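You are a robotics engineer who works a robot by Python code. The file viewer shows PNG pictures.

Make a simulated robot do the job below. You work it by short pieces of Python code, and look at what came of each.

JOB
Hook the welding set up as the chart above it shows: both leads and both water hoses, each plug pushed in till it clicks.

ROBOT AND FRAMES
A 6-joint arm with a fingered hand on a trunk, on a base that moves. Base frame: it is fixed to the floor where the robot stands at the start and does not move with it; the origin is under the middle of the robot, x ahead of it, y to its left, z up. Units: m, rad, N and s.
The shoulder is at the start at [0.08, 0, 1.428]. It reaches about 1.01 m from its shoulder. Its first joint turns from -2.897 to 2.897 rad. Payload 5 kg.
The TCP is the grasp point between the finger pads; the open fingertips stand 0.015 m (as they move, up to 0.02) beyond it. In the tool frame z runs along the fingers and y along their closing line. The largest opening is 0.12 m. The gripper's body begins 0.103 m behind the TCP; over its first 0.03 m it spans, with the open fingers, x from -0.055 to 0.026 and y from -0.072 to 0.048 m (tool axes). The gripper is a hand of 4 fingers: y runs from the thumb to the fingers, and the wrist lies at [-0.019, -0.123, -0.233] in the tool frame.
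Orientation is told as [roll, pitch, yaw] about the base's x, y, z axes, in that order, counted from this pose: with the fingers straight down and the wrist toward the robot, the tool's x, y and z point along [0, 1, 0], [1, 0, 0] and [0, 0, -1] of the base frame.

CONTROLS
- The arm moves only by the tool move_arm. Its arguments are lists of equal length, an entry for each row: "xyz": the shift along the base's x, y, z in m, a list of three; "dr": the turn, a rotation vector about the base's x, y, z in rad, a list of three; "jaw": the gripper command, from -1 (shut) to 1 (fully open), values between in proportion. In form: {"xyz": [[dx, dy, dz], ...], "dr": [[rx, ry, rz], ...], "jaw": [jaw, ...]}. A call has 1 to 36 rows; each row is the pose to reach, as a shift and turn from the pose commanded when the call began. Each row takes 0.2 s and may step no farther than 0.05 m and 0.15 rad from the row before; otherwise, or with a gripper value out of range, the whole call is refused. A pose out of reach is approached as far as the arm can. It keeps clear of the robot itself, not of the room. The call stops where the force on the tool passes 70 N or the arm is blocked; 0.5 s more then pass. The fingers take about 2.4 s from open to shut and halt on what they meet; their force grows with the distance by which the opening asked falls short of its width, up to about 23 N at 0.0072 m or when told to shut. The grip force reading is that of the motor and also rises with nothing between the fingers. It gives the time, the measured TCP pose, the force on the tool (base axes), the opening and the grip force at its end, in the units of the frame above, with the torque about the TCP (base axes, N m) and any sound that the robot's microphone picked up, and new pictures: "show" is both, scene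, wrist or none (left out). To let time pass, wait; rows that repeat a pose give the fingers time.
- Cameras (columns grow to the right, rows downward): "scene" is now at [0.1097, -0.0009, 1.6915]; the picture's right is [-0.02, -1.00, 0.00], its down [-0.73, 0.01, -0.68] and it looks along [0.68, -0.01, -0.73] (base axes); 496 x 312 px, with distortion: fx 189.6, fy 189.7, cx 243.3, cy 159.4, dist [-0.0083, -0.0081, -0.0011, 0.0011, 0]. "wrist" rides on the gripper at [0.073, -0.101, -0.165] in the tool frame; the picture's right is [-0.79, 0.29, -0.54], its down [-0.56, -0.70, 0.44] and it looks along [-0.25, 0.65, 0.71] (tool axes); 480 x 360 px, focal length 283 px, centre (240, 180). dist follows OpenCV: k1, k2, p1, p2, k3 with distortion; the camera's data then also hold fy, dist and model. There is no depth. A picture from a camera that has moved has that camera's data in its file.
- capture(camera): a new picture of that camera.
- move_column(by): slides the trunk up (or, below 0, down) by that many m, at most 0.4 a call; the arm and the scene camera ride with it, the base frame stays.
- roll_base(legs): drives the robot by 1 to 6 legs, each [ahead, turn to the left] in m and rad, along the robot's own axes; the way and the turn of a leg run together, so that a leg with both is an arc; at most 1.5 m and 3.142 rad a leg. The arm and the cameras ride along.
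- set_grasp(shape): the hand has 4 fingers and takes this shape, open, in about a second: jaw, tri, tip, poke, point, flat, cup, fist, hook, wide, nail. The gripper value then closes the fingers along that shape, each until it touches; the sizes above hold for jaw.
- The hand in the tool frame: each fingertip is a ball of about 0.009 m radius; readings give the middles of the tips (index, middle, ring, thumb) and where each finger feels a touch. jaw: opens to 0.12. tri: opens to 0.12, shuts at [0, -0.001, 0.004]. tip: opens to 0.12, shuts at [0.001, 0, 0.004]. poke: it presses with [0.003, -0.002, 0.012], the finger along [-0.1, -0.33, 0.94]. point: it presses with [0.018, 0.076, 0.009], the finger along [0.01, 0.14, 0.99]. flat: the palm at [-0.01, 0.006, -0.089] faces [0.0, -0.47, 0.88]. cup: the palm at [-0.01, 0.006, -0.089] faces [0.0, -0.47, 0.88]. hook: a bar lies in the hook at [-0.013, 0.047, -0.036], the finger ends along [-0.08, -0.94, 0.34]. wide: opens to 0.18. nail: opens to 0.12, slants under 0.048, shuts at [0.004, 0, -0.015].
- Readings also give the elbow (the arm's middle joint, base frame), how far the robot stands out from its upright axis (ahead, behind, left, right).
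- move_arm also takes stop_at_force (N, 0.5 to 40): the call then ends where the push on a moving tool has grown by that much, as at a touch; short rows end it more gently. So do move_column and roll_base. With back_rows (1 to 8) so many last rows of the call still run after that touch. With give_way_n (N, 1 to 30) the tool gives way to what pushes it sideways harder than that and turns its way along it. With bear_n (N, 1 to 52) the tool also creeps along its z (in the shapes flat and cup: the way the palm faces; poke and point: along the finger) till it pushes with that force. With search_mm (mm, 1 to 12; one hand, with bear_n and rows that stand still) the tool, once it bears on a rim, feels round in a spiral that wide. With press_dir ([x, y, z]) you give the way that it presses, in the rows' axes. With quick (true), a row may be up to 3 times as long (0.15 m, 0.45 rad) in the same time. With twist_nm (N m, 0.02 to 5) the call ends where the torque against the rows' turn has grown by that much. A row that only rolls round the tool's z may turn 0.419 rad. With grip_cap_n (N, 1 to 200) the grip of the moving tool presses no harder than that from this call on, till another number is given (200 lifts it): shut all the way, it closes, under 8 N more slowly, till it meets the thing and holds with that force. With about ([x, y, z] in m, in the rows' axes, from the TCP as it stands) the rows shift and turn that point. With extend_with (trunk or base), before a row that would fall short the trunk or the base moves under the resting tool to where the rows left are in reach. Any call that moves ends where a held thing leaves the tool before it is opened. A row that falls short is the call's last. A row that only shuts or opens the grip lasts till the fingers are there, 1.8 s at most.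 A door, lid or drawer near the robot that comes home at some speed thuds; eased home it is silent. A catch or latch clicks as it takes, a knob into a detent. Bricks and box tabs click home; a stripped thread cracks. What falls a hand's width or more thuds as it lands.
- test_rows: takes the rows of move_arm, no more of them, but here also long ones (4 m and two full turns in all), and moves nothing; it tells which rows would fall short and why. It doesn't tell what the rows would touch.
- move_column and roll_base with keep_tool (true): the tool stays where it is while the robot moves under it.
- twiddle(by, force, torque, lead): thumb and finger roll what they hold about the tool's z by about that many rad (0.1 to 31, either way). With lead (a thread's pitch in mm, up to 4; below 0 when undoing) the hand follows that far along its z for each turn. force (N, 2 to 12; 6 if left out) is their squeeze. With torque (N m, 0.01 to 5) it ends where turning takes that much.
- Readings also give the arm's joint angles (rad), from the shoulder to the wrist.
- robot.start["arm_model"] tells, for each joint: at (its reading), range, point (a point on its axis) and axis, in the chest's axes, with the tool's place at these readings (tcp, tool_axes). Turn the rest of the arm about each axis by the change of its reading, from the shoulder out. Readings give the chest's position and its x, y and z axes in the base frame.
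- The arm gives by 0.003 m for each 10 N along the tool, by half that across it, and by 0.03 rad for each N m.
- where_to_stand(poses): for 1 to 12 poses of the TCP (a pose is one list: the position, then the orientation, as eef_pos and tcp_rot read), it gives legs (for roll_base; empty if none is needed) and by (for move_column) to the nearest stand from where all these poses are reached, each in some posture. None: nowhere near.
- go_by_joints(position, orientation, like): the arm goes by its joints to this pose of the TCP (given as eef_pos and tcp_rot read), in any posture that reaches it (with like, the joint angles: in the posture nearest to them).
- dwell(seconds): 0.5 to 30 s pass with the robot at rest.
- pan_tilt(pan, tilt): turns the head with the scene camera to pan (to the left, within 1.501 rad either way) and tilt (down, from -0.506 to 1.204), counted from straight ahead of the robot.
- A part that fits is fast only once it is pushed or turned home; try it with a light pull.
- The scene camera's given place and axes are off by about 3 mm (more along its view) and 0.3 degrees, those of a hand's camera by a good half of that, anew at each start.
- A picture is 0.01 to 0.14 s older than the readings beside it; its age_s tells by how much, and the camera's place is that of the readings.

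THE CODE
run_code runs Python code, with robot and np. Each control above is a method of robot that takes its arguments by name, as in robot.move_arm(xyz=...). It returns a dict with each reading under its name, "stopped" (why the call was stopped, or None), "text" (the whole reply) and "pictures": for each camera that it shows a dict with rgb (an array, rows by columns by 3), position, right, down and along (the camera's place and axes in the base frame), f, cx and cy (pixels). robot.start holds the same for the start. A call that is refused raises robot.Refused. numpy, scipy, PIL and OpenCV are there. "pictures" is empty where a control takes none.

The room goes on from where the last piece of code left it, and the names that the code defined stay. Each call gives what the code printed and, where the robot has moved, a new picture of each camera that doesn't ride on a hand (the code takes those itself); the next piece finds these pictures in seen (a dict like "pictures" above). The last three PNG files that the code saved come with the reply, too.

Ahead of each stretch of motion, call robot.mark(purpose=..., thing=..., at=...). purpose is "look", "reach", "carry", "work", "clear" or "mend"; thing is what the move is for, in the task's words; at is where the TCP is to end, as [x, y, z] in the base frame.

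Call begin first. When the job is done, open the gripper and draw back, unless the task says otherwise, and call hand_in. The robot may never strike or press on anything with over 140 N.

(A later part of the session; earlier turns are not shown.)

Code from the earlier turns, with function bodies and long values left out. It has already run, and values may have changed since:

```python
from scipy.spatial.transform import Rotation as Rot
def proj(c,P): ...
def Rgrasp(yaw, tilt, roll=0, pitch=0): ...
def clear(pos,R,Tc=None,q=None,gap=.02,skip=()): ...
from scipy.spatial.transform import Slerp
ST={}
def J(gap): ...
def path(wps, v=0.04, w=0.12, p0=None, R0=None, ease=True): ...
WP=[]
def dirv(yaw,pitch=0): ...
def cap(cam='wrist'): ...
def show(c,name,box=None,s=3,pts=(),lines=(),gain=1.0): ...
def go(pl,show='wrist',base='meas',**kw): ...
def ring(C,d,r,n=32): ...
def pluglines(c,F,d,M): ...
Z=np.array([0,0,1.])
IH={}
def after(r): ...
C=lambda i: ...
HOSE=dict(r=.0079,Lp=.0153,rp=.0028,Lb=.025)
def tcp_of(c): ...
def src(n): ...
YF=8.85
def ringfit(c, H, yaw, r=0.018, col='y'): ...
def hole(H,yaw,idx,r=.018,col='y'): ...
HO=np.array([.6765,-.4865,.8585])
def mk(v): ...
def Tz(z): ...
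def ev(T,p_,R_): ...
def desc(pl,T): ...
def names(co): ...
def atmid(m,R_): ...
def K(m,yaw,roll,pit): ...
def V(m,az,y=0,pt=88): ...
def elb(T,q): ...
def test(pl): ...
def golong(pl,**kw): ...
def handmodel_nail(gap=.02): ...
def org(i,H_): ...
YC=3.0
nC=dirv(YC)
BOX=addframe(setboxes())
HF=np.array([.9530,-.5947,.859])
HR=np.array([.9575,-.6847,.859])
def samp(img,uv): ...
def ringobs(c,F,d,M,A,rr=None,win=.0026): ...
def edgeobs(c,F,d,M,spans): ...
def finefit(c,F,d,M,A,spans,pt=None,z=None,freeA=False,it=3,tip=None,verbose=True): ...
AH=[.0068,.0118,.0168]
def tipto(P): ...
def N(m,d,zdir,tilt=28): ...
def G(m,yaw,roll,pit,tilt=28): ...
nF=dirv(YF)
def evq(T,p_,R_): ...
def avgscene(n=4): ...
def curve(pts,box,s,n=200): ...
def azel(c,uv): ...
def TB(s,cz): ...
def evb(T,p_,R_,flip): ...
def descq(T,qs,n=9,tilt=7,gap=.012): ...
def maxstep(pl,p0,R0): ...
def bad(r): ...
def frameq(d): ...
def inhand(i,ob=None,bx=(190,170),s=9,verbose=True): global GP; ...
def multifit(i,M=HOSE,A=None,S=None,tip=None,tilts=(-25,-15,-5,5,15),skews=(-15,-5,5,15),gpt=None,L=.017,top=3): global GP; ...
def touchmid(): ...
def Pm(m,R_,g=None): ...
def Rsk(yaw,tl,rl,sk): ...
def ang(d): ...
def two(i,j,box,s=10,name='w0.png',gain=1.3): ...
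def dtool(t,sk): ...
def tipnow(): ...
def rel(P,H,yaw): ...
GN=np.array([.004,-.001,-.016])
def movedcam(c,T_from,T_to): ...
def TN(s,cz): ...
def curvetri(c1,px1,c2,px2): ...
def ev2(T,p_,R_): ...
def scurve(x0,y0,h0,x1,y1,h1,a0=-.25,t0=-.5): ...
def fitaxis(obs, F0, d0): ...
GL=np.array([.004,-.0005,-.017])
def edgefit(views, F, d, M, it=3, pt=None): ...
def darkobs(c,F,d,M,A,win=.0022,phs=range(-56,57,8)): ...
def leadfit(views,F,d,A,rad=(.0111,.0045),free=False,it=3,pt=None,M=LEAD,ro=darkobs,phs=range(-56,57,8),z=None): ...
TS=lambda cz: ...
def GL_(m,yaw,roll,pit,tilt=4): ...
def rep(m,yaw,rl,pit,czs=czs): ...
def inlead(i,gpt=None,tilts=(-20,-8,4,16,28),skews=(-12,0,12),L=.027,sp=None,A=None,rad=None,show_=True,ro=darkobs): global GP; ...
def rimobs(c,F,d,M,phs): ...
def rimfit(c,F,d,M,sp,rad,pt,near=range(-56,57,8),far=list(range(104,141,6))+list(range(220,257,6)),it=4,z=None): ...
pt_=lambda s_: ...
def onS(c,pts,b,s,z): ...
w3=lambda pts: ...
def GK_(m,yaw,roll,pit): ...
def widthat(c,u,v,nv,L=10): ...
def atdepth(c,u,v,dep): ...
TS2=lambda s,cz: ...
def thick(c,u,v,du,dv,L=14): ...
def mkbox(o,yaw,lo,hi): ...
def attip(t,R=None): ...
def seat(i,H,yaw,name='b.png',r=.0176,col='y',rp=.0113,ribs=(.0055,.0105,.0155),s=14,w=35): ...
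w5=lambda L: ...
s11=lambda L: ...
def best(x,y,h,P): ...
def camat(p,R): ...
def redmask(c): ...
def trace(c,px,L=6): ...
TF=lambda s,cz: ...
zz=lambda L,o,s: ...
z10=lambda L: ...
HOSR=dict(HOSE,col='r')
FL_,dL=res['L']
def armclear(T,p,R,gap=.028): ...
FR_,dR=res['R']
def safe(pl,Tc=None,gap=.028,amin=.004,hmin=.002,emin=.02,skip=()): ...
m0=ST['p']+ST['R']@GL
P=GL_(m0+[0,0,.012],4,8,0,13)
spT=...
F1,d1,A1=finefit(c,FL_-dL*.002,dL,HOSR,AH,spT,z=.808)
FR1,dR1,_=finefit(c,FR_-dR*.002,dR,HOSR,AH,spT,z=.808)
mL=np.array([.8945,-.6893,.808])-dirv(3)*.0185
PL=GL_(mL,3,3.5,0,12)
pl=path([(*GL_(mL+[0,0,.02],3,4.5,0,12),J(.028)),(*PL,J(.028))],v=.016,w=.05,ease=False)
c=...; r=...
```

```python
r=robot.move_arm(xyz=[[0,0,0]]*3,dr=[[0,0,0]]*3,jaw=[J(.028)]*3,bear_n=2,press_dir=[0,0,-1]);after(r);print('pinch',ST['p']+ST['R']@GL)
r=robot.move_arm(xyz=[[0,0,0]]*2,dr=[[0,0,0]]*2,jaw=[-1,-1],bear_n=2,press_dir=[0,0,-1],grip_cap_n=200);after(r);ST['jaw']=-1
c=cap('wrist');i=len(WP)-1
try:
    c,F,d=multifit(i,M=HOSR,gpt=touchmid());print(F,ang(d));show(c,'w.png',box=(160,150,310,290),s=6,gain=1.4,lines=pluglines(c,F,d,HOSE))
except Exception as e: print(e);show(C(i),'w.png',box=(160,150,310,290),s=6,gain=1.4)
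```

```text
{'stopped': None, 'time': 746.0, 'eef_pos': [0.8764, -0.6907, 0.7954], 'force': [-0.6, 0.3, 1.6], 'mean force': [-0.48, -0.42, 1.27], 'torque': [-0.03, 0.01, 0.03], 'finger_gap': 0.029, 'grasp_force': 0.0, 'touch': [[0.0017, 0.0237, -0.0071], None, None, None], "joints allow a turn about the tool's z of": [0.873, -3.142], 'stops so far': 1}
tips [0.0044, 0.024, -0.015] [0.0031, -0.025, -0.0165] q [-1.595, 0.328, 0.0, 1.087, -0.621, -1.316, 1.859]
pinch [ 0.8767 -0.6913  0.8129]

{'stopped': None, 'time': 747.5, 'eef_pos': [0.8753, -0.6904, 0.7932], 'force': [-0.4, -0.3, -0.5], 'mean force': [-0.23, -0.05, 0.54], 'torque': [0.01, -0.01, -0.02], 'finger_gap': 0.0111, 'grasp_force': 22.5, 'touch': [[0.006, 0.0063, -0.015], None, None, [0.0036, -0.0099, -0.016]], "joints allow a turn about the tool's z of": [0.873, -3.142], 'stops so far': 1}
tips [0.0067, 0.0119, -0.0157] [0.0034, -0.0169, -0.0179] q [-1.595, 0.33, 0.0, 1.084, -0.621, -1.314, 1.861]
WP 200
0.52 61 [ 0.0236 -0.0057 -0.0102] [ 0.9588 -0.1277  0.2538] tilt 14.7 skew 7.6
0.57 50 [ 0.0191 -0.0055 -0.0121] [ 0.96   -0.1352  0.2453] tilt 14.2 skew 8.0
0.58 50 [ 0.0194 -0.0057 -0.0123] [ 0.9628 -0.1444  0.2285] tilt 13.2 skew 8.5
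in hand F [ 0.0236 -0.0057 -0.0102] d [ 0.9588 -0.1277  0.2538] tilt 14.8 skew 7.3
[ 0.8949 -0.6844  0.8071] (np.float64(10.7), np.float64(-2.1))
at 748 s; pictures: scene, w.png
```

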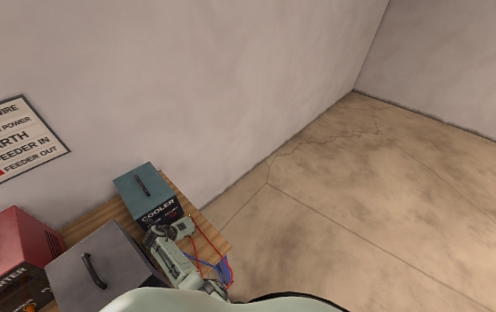

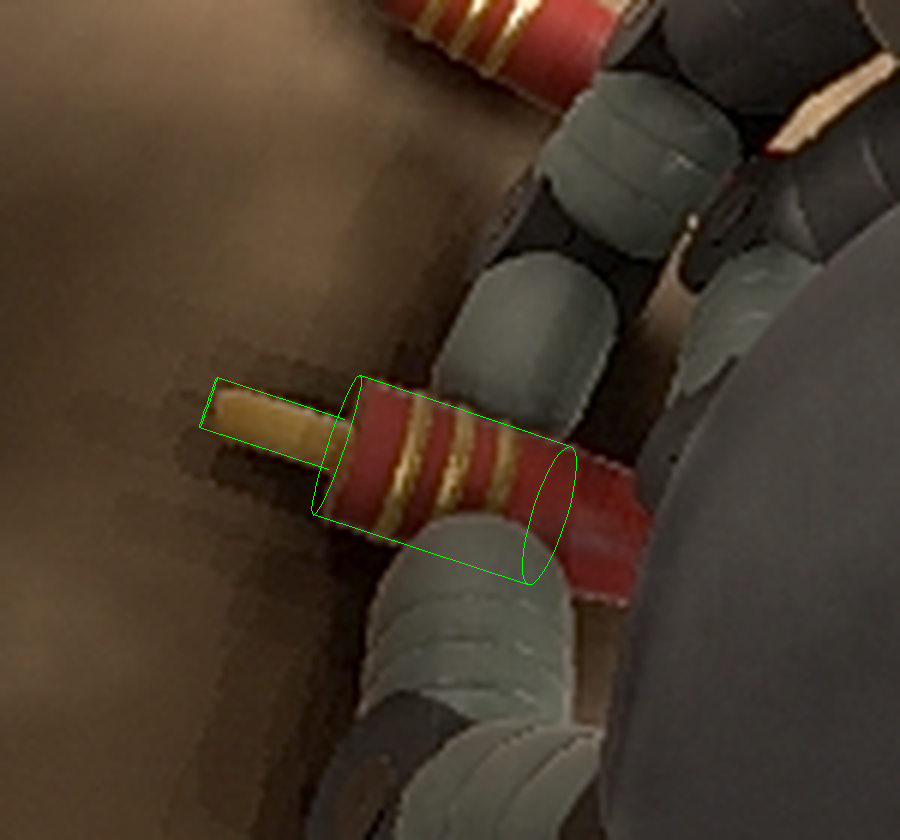

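```python
def align(R0,din,dw):
    a=R0@din;a/=np.linalg.norm(a);ax=np.cross(a,dw);s=np.linalg.norm(ax)
    return Rot.from_rotvec(ax/s*np.arctan2(s,a@dw)).as_matrix()@R0 if s>1e-9 else R0
HRf=np.array([.9570,-.6845,.8582]);tipT=IH['F']+IH['d']*.0137
Rp=align(Rgrasp(YC,14,20),IH['d'],nC)
p0=ST['p'].copy();R0=ST['R'].copy()
Pe=attip(HRf-nC*.02,Rp);Rm_=Slerp([0,1],Rot.from_matrix([R0,Rp]))([.55]).as_matrix()[0]
pl=path([(p0+[0,0,.02],R0,-1),(*attip(HRf-nC*.036+[0,0,-.008],Rm_),-1),(*Pe,-1)],v=.014,w=.06)
print(clear(*attip(HRf+nC*.009,Rp),gap=.016),armclear(ST['Tc'],*attip(HRf+nC*.009,Rp)),ev2(ST['Tc'],*attip(HRf+nC*.009,Rp)))
if safe(pl,gap=.016):
    robot.mark(purpose='carry',thing='red hose plug to COOLER RETURN',at=list(map(float,attip(HRf+nC*.009,Rp)[0])))
    r=go(pl,show='none');c=cap('wrist');i=len(WP)-1
    c,F,d=multifit(i,M=HOSR,gpt=touchmid());print(F,ang(d),rel(F+d*.0137,HRf,YC));print(ringfit(c,HRf,YC,.0125,'r'))
    show(c,'w.png',box=(130,140,290,280),s=6,gain=1.4,lines=pluglines(c,F,d,HOSE),pts=[HRf])
```

```text
[(0.009, 'thumb', 'cool'), (0.036, 'thumb', 'flow')] 0.08116666826596355 0.6040912484534895
rows 9 arm 0.014@0 hand (0.017, 'knuck', 'table') ev 0.46@0
every row is in reach
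{'stopped': None, 'time': 749.8, 'eef_pos': [0.9031, -0.6846, 0.8438], 'force': [-0.7, -0.3, -1.1], 'torque': [-0.04, -0.02, 0.0], 'finger_gap': 0.0097, 'grasp_force': 23.2, 'touch': [[0.0041, 0.0062, -0.0152], None, None, [0.0012, -0.0102, -0.0159]], "joints allow a turn about the tool's z of": [1.047, -2.967], 'stops so far': 1}
tips [0.0046, 0.0118, -0.0163] [0.002, -0.0157, -0.0165] q [-1.489, 0.396, 0.0, 1.194, -0.33, -1.463, 1.801]
err [0.0007 0.0002 0.0016] [-0.3188  0.3107 -0.0907]
WP 201
0.6 47 [ 0.0176 -0.0049 -0.011 ] [ 0.9569 -0.1071  0.2701] tilt 15.7 skew 6.4
0.6 47 [ 0.0176 -0.0048 -0.0109] [ 0.9566 -0.1067  0.2713] tilt 15.7 skew 6.4
0.59 46 [ 0.0178 -0.005  -0.0113] [ 0.9603 -0.115   0.254 ] tilt 14.7 skew 6.8
in hand F [ 0.0176 -0.0049 -0.011 ] d [ 0.9569 -0.1071  0.2701] tilt 15.8 skew 6.1
[ 0.9175 -0.6854  0.8558] (np.float64(2.1), np.float64(-1.7)) [-0.0258  0.001  -0.0028]
(array([166.6207, 204.2427]), array([ 0.957, -0.684,  0.864]), np.float64(0.9458164066980462))
at 750 s; pictures: scene, w.png
```

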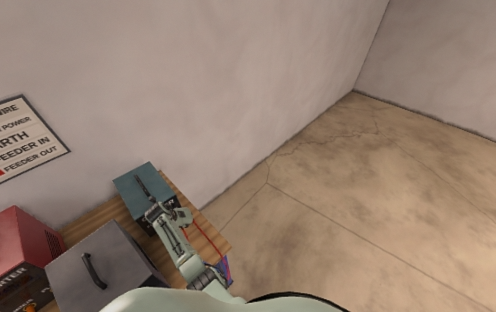

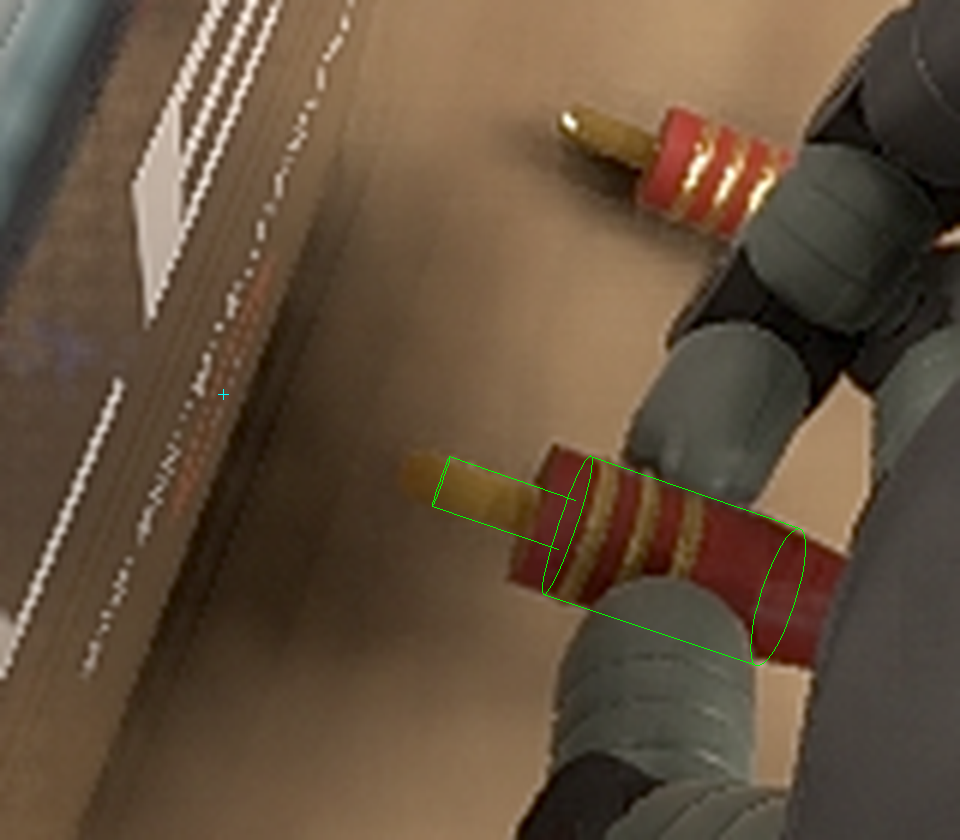

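```python
AR=[.0057,.0107,.0157]
c,F,d=multifit(201,M=HOSR,A=AR,gpt=touchmid(),L=.019,tilts=(5,15,25),skews=(0,7,14));print(F,ang(d),rel(F+d*.0146,HRf,YC))
show(c,'w.png',box=(130,140,290,280),s=6,gain=1.4,lines=pluglines(c,F,d,HOSE)+[ring(HRf,nC,.0125)],pts=[HRf,F+d*.0146+nC*-rel(F+d*.0146,HRf,YC)[0]])
tipT=IH['F']+IH['d']*.0146;print(tipT)
```

```text
0.54 58 [ 0.0207 -0.0046 -0.0088] [ 0.9526 -0.1089  0.2839] tilt 16.5 skew 6.5
0.54 57 [ 0.0208 -0.0046 -0.0088] [ 0.953  -0.1117  0.2816] tilt 16.4 skew 6.7
0.56 57 [ 0.0207 -0.0046 -0.0088] [ 0.951  -0.1134  0.2877] tilt 16.7 skew 6.8
in hand F [ 0.0207 -0.0046 -0.0088] d [ 0.9526 -0.1089  0.2839] tilt 16.6 skew 6.3
[ 0.9211 -0.6854  0.8544] (np.float64(2.5), np.float64(-2.5)) [-0.0214  0.0008 -0.0044]
[ 0.0346 -0.0062 -0.0047]
at 750 s; pictures: w.png
```

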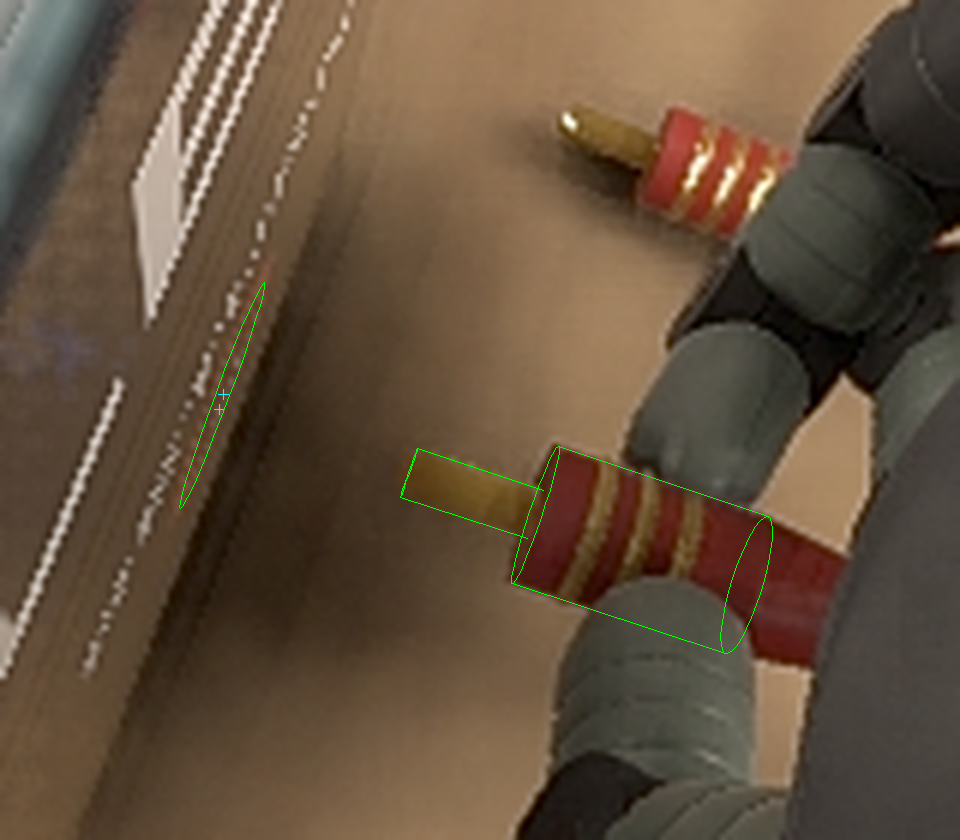

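```python
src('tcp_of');print(tcp_of(C(201))[0],ST['p'],Rot.from_matrix(tcp_of(C(201))[1]@ST['R'].T).as_rotvec())
print(rel(tipnow(),HRf,YC),rel(ST['p']+ST['R']@(touchmid()+IH['d']*.0335),HRf,YC),rel(ST['p']+ST['R']@touchmid(),HRf,YC))
c=cap('wrist');i=len(WP)-1;print(c.get('age_s'))
c,F,d=multifit(i,M=HOSR,A=AR,gpt=touchmid(),L=.019,tilts=(5,15,25),skews=(0,7,14));print(F,ang(d),rel(F+d*.0146,HRf,YC))
s5=avgscene(6);u,v=proj(s5,HRf).astype(int);show(s5,'b.png',box=(u-30,v-25,u+40,v+35),s=13,gain=1.4,pts=[HRf,tipnow()])
```

```text
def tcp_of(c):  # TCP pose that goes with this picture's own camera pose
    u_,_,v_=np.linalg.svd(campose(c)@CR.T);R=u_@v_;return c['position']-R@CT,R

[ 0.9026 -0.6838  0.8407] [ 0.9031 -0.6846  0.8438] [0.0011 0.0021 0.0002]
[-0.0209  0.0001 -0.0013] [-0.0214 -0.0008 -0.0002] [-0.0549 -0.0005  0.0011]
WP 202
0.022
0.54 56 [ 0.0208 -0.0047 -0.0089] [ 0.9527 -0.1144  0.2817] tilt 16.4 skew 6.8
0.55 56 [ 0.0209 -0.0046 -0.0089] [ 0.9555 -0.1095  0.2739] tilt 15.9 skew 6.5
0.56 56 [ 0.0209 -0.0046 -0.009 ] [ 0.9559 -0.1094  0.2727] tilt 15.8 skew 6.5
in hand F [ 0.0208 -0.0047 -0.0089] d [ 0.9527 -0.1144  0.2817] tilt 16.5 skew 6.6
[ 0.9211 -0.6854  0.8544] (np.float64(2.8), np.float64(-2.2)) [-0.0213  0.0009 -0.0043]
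at 750 s; pictures: b.png
```

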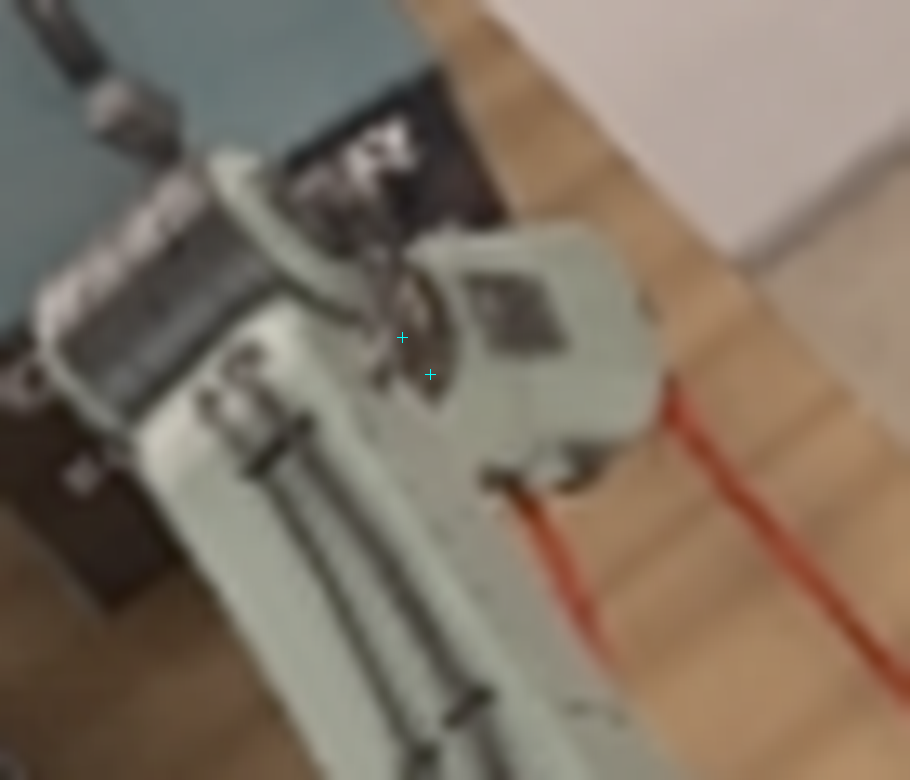

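```python
lf=np.cross(Z,nC);cor=-lf*.0012+Z*.0025;p0=ST['cp'].copy()
robot.mark(purpose='work',thing='red hose plug into COOLER RETURN',at=list(map(float,p0+nC*.03)))
pl=[(p0+cor*min(1,a/.012)+nC*a,Rp,-1) for a in (.006,.012,.017,.020,.023,.026)]
r=go(pl,show='none',base='cmd',stop_at_force=6);print('tip rel',rel(tipnow(),HRf,YC))
c=cap('wrist');c=C(len(WP)-1);show(c,'w.png',box=(130,140,290,280),s=6,gain=1.4)
```

```text
{'stopped': None, 'time': 751.5, 'eef_pos': [0.9277, -0.6849, 0.8444], 'force': [-4.6, 0.4, -1.3], 'torque': [0.0, -0.05, -0.01], 'finger_gap': 0.0083, 'grasp_force': 23.6, 'touch': [[0.0065, 0.0055, -0.0146], None, None, [0.005, -0.0093, -0.0143]], "joints allow a turn about the tool's z of": [0.698, -2.793], 'stops so far': 1}
tips [0.0077, 0.011, -0.0151] [0.0032, -0.0158, -0.0175] q [-1.487, 0.469, 0.0, 1.082, -0.332, -1.426, 1.81]
err [-0.0008 -0.0003 -0.0003] [-0.2858  0.6872 -0.0701]
tip rel [ 0.0037 -0.0015 -0.0009]
WP 203
at 751 s; pictures: scene, w.png
```

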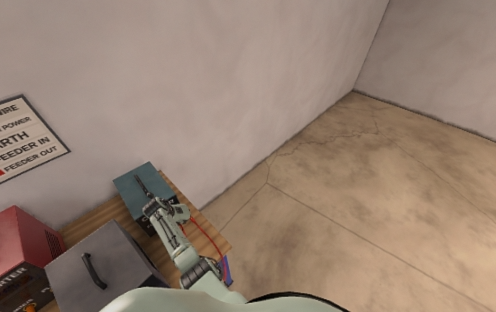

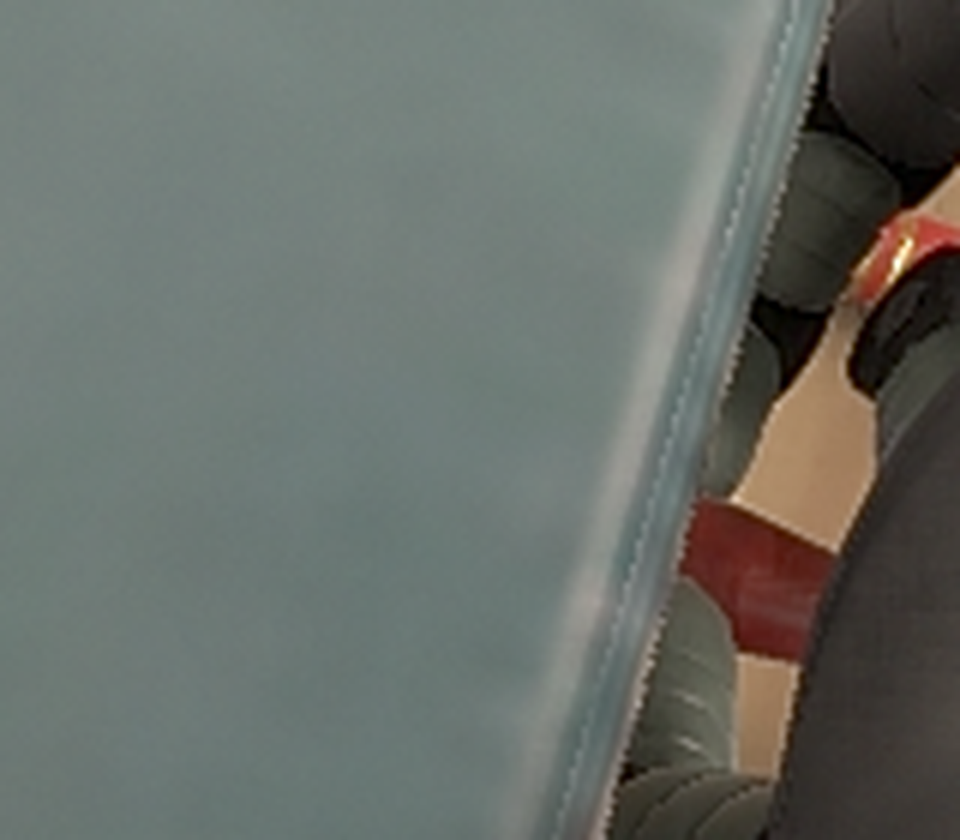

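```python
p0=ST['cp'].copy();pl=[(p0+nC*a,Rp,-1) for a in (.002,.004,.006,.008)]
r=go(pl,show='none',base='cmd',stop_at_force=6);print('tip rel',rel(tipnow(),HRf,YC))
c=cap('wrist');c=C(len(WP)-1);show(c,'w.png',box=(130,140,290,280),s=6,gain=1.4)
```

```text
{'stopped': "stopped in row 4: the force on the tool changed by as much as was asked; the commanded pose now lies on the row's line, as far along as the tool got", 'time': 753.1, 'eef_pos': [0.9328, -0.6842, 0.8441], 'force': [-3.0, 1.0, 0.1], 'torque': [0.04, -0.09, 0.0], 'finger_gap': 0.0085, 'grasp_force': 23.3, 'touch': [[0.0071, 0.0062, -0.0151], None, None, [0.0041, -0.0098, -0.0148]], "joints allow a turn about the tool's z of": [0.698, -2.793], 'stops so far': 1, 'stopped in row 4': "the force on the tool changed by as much as was asked; the commanded pose now lies on the row's line, as far along as the tool got"}
tips [0.0077, 0.011, -0.0151] [0.0032, -0.0158, -0.0175] q [-1.485, 0.483, 0.0, 1.056, -0.33, -1.412, 1.815]
err [-0.0037  0.     -0.0006] [-0.1954  0.4082 -0.0517]
tip rel [ 0.0088 -0.0011 -0.001 ]
WP 204
at 753 s; pictures: scene, w.png
```

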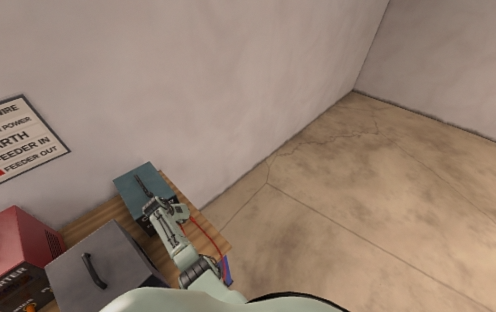

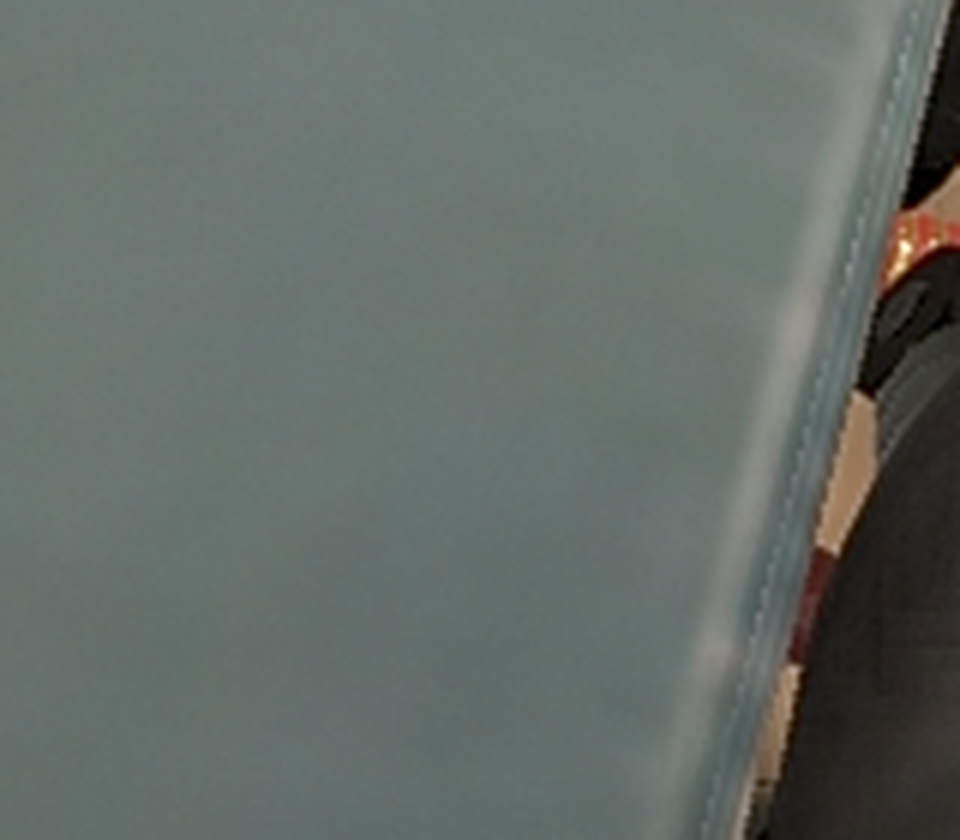

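```python
Rq=Rgrasp(YC,15,18);mq=HRf-nC*.0535+lf*-.001+Z*-.003
p0=ST['p'].copy();R0=ST['R'].copy()
pl=[(p0-nC*.001,R0,J(.027))]*3+path([(*Pm(mq,Rq,GN),J(.027))],v=.011,w=.05,p0=p0-nC*.001,R0=R0)
pl=[(a,b,J(.027)) for a,b,_ in pl]
if safe(pl):
    r=go(pl,show='none');print(r.get('touch'),rel(ST['p']+ST['R']@GN,HRf,YC))
    c=cap('wrist');c=C(len(WP)-1);show(c,'w.png',box=(130,140,290,280),s=6,gain=1.4,pts=[ST['p']+ST['R']@GN],lines=pluglines(c,HRf-nC*.0058,nC,HOSE))
```

```text
rows 8 arm 0.070@7 hand (0.008, 'thumb', 'cool') ev 0.60@0
every row is in reach
{'stopped': None, 'time': 755.2, 'eef_pos': [0.9043, -0.6845, 0.8396], 'force': [0.2, 0.1, -0.8], 'torque': [-0.01, 0.0, -0.03], 'finger_gap': 0.028, 'grasp_force': 0.0, "joints allow a turn about the tool's z of": [1.222, -2.793], 'stops so far': 1}
tips [0.0044, 0.0227, -0.0154] [0.003, -0.0249, -0.0166] q [-1.482, 0.344, 0.0, 1.248, -0.335, -1.372, 1.696]
err [ 0.0006 -0.0004  0.0004] [ 0.3432 -0.1568 -0.1468]
None [-0.053  -0.0015 -0.0026]
WP 205
at 755 s; pictures: scene, w.png
```

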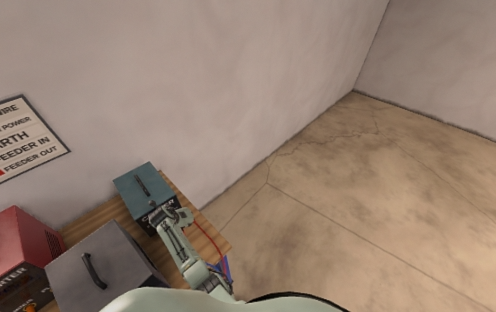

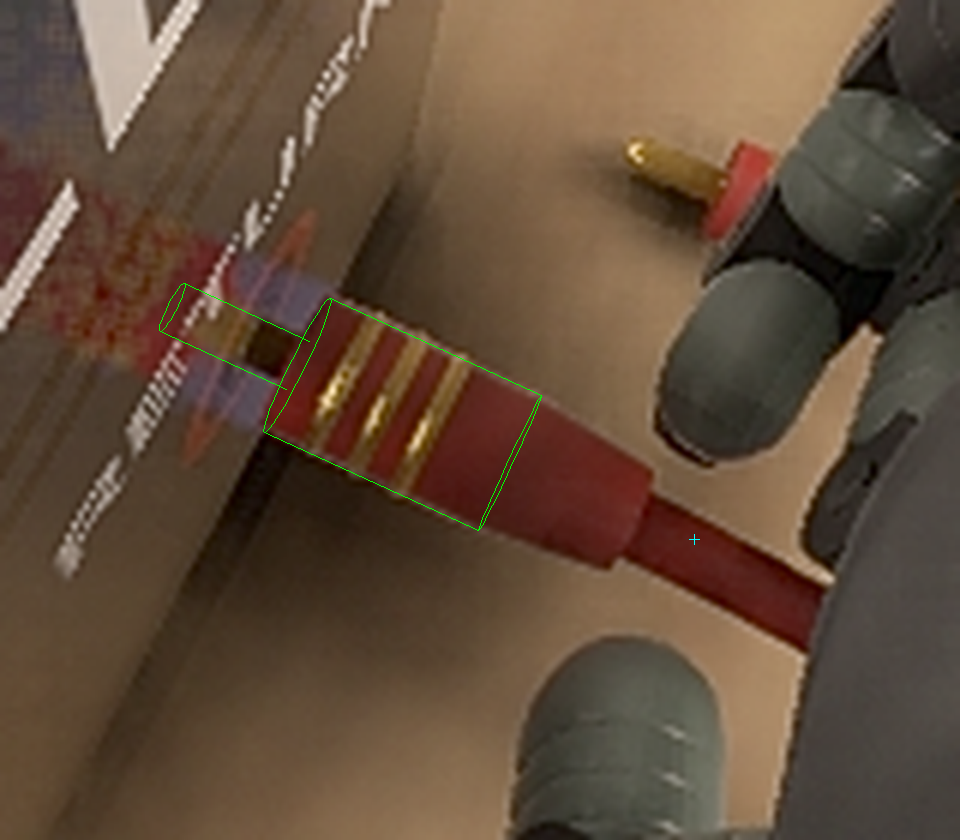

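```python
dl=lf*.001-Z*.0005
r=robot.move_arm(xyz=[list(dl)]*3,dr=[[0,0,0]]*3,jaw=[J(.018),-1,-1]);after(r);ST['jaw']=-1
c=cap('wrist');c=C(len(WP)-1);show(c,'a.png',box=(130,140,290,280),s=6,gain=1.4)
if r['grasp_force']>10 and r['finger_gap']>.002:
    p0=ST['p'].copy();R0=ST['R'].copy()
    pl=[(p0+nC*a+Z*.002*min(1,a/.012),R0,-1) for a in np.arange(.004,.0241,.004)]
    r=go(pl,show='none',stop_at_force=31);print(r.get('heard'),rel(ST['p']+ST['R']@GN,HRf,YC))
    c=cap('wrist');c=C(len(WP)-1);show(c,'w.png',box=(130,140,290,280),s=6,gain=1.4)
```

```text
{'stopped': None, 'time': 757.3, 'eef_pos': [0.9034, -0.6847, 0.8393], 'force': [-1.3, -0.6, -0.6], 'mean force': [-0.6, -0.55, 0.17], 'torque': [0.04, 0.03, -0.04], 'finger_gap': 0.0022, 'grasp_force': 16.3, 'touch': [[0.011, 0.0042, -0.0146], None, None, None], "joints allow a turn about the tool's z of": [1.222, -2.793], 'stops so far': 1}
tips [0.0067, 0.0088, -0.0143] [0.0026, -0.0135, -0.0161] q [-1.484, 0.344, 0.0, 1.25, -0.335, -1.374, 1.7]
WP 206
{'stopped': None, 'time': 759.0, 'eef_pos': [0.9139, -0.6845, 0.8395], 'force': [-26.7, -1.5, 0.9], 'torque': [0.03, -0.5, -0.22], 'finger_gap': 0.0032, 'grasp_force': 23.2, 'touch': [[0.006, 0.0045, -0.0171], None, None, [0.0049, -0.0076, -0.0167]], "joints allow a turn about the tool's z of": [0.873, -2.618], 'heard': 'snap', 'stops so far': 1}
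tips [0.0045, 0.0091, -0.0141] [-0.0006, -0.0123, -0.0182] q [-1.484, 0.386, 0.0, 1.178, -0.339, -1.356, 1.714]
err [-0.0135 -0.0011 -0.0018] [ 0.1641  0.1709 -0.2895]
snap [-0.0433 -0.002  -0.0027]
WP 207
at 759 s; pictures: scene, a.png, w.png
```

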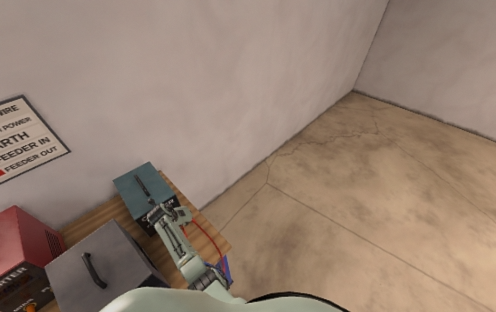

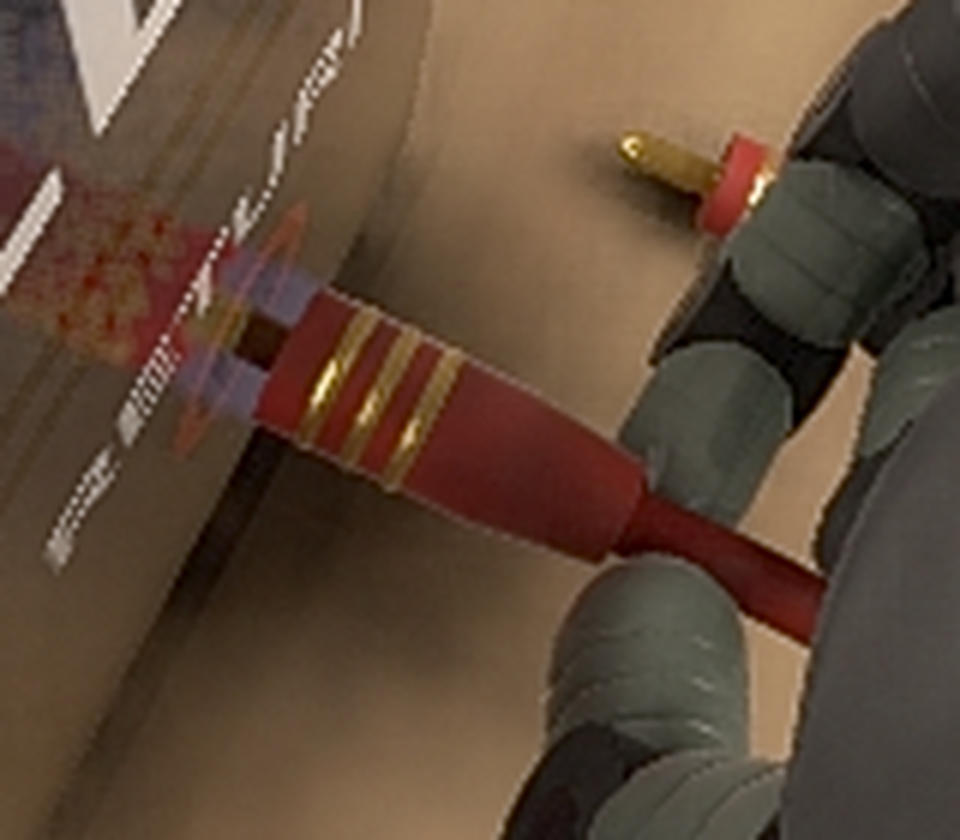

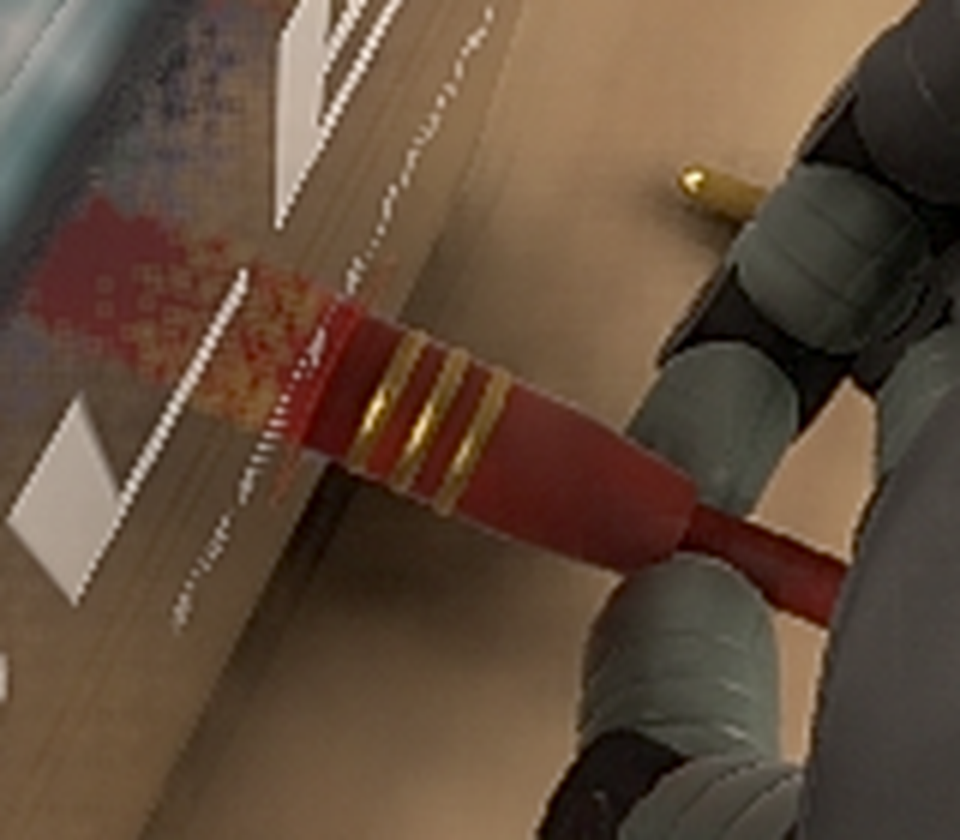

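```python
dl=-nC*.0145-Z*.001
r=robot.move_arm(xyz=[list(dl*k) for k in (.33,.66,1,1)],dr=[[0,0,0]]*4,jaw=[-1]*4);after(r);print(rel(ST['p']+ST['R']@GN,HRf,YC))
f=np.array(r['force'])@nC
if f<3:
    r=robot.move_arm(xyz=[list(-nC*a) for a in (.002,.004,.006)],dr=[[0,0,0]]*3,jaw=[-1]*3,stop_at_force=float(max(2,4.5-f)));after(r);print(rel(ST['p']+ST['R']@GN,HRf,YC))
c=cap('wrist');c=C(len(WP)-1);show(c,'w.png',box=(130,140,290,280),s=6,gain=1.4)
```

```text
{'stopped': None, 'time': 759.9, 'eef_pos': [0.9108, -0.6831, 0.839], 'force': [-3.6, -3.2, -1.2], 'torque': [0.11, 0.02, -0.1], 'finger_gap': 0.0026, 'grasp_force': 23.4, 'touch': [[0.0082, 0.0037, -0.0164], None, None, [0.009, -0.0083, -0.017]], "joints allow a turn about the tool's z of": [1.047, -2.793], 'stops so far': 1}
tips [0.0045, 0.0091, -0.0141] [0.0005, -0.0113, -0.0182] q [-1.484, 0.368, 0.0, 1.215, -0.337, -1.365, 1.707]
[-0.0464 -0.0005 -0.0032]

{'stopped': None, 'time': 761.0, 'eef_pos': [0.91, -0.6836, 0.8408], 'force': [4.9, -2.0, -0.6], 'torque': [0.05, 0.13, -0.13], 'finger_gap': 0.0023, 'grasp_force': 23.2, 'touch': [[0.01, 0.0044, -0.0156], None, None, None], "joints allow a turn about the tool's z of": [1.047, -2.793], 'stops so far': 1}
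tips [0.0045, 0.0091, -0.0141] [0.0005, -0.0113, -0.0182] q [-1.485, 0.36, 0.0, 1.229, -0.335, -1.372, 1.703]
[-0.0472 -0.0009 -0.0014]
WP 208
at 761 s; pictures: scene, w.png
```

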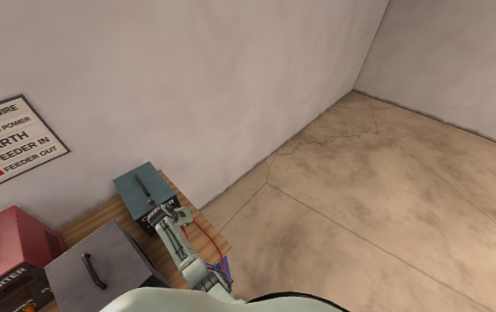

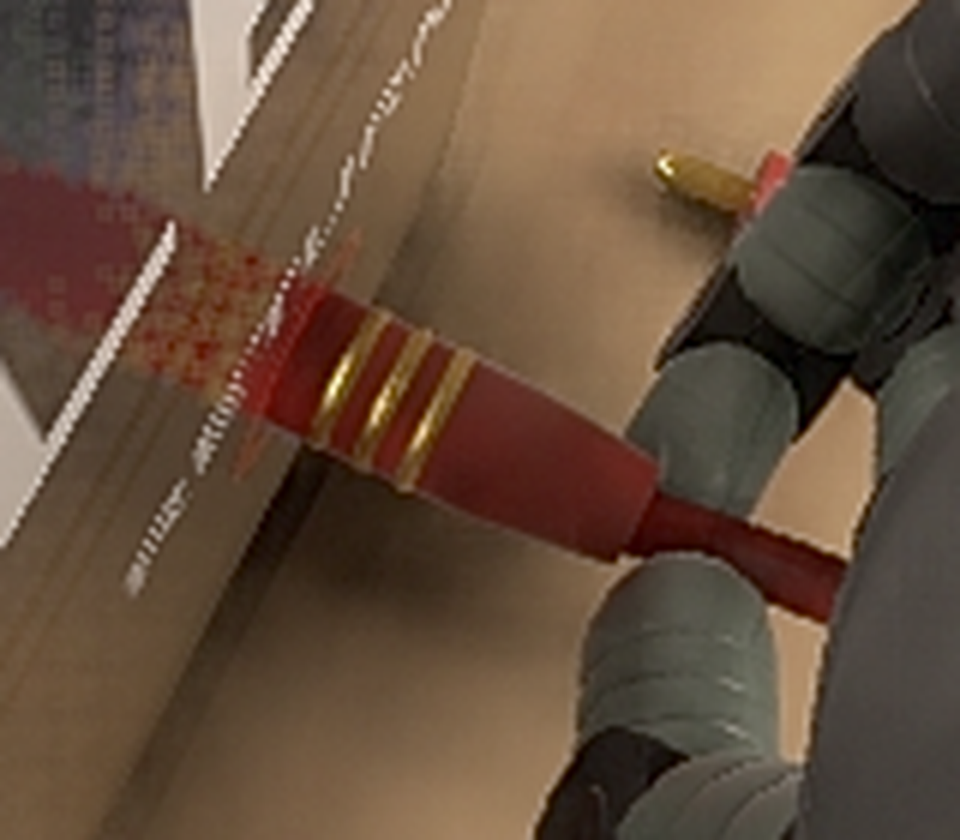

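```python
BOX['ret']=mkbox(HRf,YC,[-.041,-.008,.85],[0,.008,.866]);BOX['rethose']=mkbox(HRf-nC*.041,YC,[-.1,-.004,.846],[0,.004,.861])
FR2=np.array([.9147,-.7526,.808]);mR=FR2-dirv(-2.5)*.0185;mR[2]=.8125
for yw in (-2,6,12,18):
  for rl,tl in ((4,12),(7,12),(4,15),(7,15)):
    P=GL_(mR,yw,rl,0,tl);print(yw,rl,tl,clear(*P,gap=.026,skip=('rethose',)),clear(*P,gap=.026,skip=[k for k in BOX if k!='rethose'])[0][0],'%.2f %.3f'%(ev2(ST['Tc'],*P),armclear(ST['Tc'],*P)))
print()
for rl in (55,60,65,70):
  for tl in (10,15):
    print(rl,tl,[(clear(*P,gap=g)[0],round(ev2(ST['Tc'],*P),2)) for P,g in ((GL_(HO-nF*.025,YF,rl,0,tl),.016),(GL_(HO-nF*.053,YF,rl,0,tl),.027),(GL_(HO-nF*.085,YF,rl,0,tl),.016))])
```

```text
-2 4 12 [(-0.006, 'cam', 'cool'), (0.006, 'thumb', 'ret')] -0.01 0.67 0.062
-2 7 12 [(-0.003, 'cam', 'cool'), (0.006, 'thumb', 'ret')] -0.008 0.70 0.070
-2 4 15 [(0.003, 'cam', 'cool'), (0.008, 'thumb', 'ret')] -0.011 0.66 0.059
-2 7 15 [(0.005, 'cam', 'cool'), (0.009, 'thumb', 'ret')] -0.008 0.70 0.068
6 4 12 [(0.007, 'cam', 'cool'), (0.013, 'knuck', 'table')] -0.01 0.69 0.067
6 7 12 [(0.008, 'cam', 'cool'), (0.011, 'knuck', 'table')] -0.007 0.73 0.076
6 4 15 [(0.012, 'curl', 'table'), (0.015, 'thumb', 'ret')] -0.01 0.68 0.066
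6 7 15 [(0.01, 'curl', 'table'), (0.015, 'thumb', 'ret')] -0.007 0.72 0.075
12 4 12 [(0.013, 'knuck', 'table'), (0.017, 'cam', 'cool')] -0.009 0.71 0.073
12 7 12 [(0.011, 'knuck', 'table'), (0.017, 'cam', 'cool')] -0.006 0.75 0.082
12 4 15 [(0.012, 'curl', 'table'), (0.02, 'thumb', 'ret')] -0.008 0.70 0.073
12 7 15 [(0.01, 'curl', 'table'), (0.021, 'thumb', 'ret')] -0.006 0.74 0.082
18 4 12 [(0.013, 'knuck', 'table'), (0.023, 'thumb', 'ret')] -0.007 0.73 0.080
18 7 12 [(0.011, 'knuck', 'table'), (0.023, 'thumb', 'ret')] -0.004 0.77 0.089
18 4 15 [(0.012, 'curl', 'table'), (0.026, 'thumb', 'ret')] -0.006 0.72 0.082
18 7 15 [(0.01, 'curl', 'table'), (0.026, 'thumb', 'ret')] -0.004 0.76 0.090

55 10 [((0.006, 'cam', 'feed'), 0.48), ((0.008, 'cam', 'feed'), 0.49), ((0.028, 'cam', 'feed'), 0.51)]
55 15 [((0.009, 'cam', 'feed'), np.float64(0.55)), ((0.018, 'cam', 'feed'), np.float64(0.58)), ((0.037, 'knuck', 'table'), 0.56)]
60 10 [((0.012, 'thumb', 'feed'), 0.49), ((0.021, 'knuck', 'table'), 0.5), ((0.034, 'knuck', 'table'), np.float64(0.5))]
60 15 [((0.014, 'knuck', 'feed'), np.float64(0.51)), ((0.021, 'knuck', 'table'), np.float64(0.52)), ((0.035, 'knuck', 'table'), np.float64(0.52))]
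65 10 [((0.012, 'thumb', 'feed'), np.float64(0.48)), ((0.018, 'knuck', 'table'), np.float64(0.46)), ((0.031, 'knuck', 'table'), np.float64(0.43))]
65 15 [((0.014, 'knuck', 'feed'), np.float64(0.48)), ((0.019, 'knuck', 'table'), np.float64(0.46)), ((0.034, 'knuck', 'table'), np.float64(0.43))]
70 10 [((0.012, 'thumb', 'feed'), np.float64(0.46)), ((0.014, 'knuck', 'table'), np.float64(0.43)), ((0.028, 'knuck', 'table'), np.float64(0.37))]
70 15 [((0.014, 'knuck', 'feed'), np.float64(0.45)), ((0.014, 'knuck', 'table'), np.float64(0.41)), ((0.031, 'knuck', 'table'), np.float64(0.35))]
at 761 s; pictures: none, as the robot has not moved
```

```python
p0=ST['p'].copy();R0=ST['R'].copy();m0=p0+R0@GN;Jo=J(.027)
rest=path([(*Pm(m0+[-.004,-.003,.028],R0,GN),Jo),(*GL_((.90,-.735,.888),7,12,0,14),Jo),(*GL_(mR+[0,-.003,.034],10,6,0,13),Jo)],v=.02,w=.07,p0=p0+nC*.002,R0=R0)
pl=[(p0+nC*.002,R0,Jo)]*3+[(a,b,Jo) for a,b,_ in rest]
if safe(pl,gap=.027,skip=('rethose','ret')):
    robot.mark(purpose='clear',thing='red hose plug in COOLER RETURN',at=list(map(float,pl[5][0])))
    r=go(pl[:6],show='none')
    robot.mark(purpose='reach',thing='free plug of the red hose',at=list(map(float,GL_(mR,10,6,0,13)[0])))
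    r=go(pl[6:],show='none',base='cmd')
    c=cap('wrist');c=C(len(WP)-1)
    F1,d1,_=finefit(c,FR2,dirv(-2.5),HOSR,AR,spT,z=.808)
    show(c,'w.png',s=2.5,gain=1.3,lines=pluglines(c,F1,d1,HOSE))
```

```text
rows 11 arm 0.073@0 hand (0.03, 'thumb', 'flow') ev 0.56@4
every row is in reach
{'stopped': None, 'time': 762.7, 'eef_pos': [0.9009, -0.6947, 0.87], 'force': [0.5, 1.5, -0.5], 'torque': [0.02, -0.01, -0.02], 'finger_gap': 0.0273, 'grasp_force': 0.1, "joints allow a turn about the tool's z of": [1.396, -3.142], 'stops so far': 1}
tips [0.0039, 0.0229, -0.0155] [0.0026, -0.0234, -0.0168] q [-1.473, 0.332, 0.0, 1.354, -0.354, -1.449, 1.63]
err [-0.003   0.0007  0.0002] [-0.037  -0.1114  0.408 ]
{'stopped': None, 'time': 764.1, 'eef_pos': [0.8943, -0.7534, 0.8285], 'force': [-0.1, 0.9, 0.4], 'torque': [-0.01, 0.02, 0.0], 'finger_gap': 0.0273, 'grasp_force': 0.0, "joints allow a turn about the tool's z of": [1.222, -2.793], 'stops so far': 1}
tips [0.0039, 0.0229, -0.0155] [0.0026, -0.0234, -0.0168] q [-1.431, 0.302, 0.0, 1.237, -0.52, -1.253, 1.543]
err [-0.0016  0.0001 -0.0006] [-0.2451 -0.1658  0.2319]
WP 209
F [ 0.9148 -0.7505  0.808 ] yaw 5.5 pitch -3.8 A [0.0057 0.0107 0.0157] sd [0.0002 0.0001 0.0001 0.8578 1.8804] n 49 31 rms 1.96
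at 764 s; pictures: scene, w.png
```

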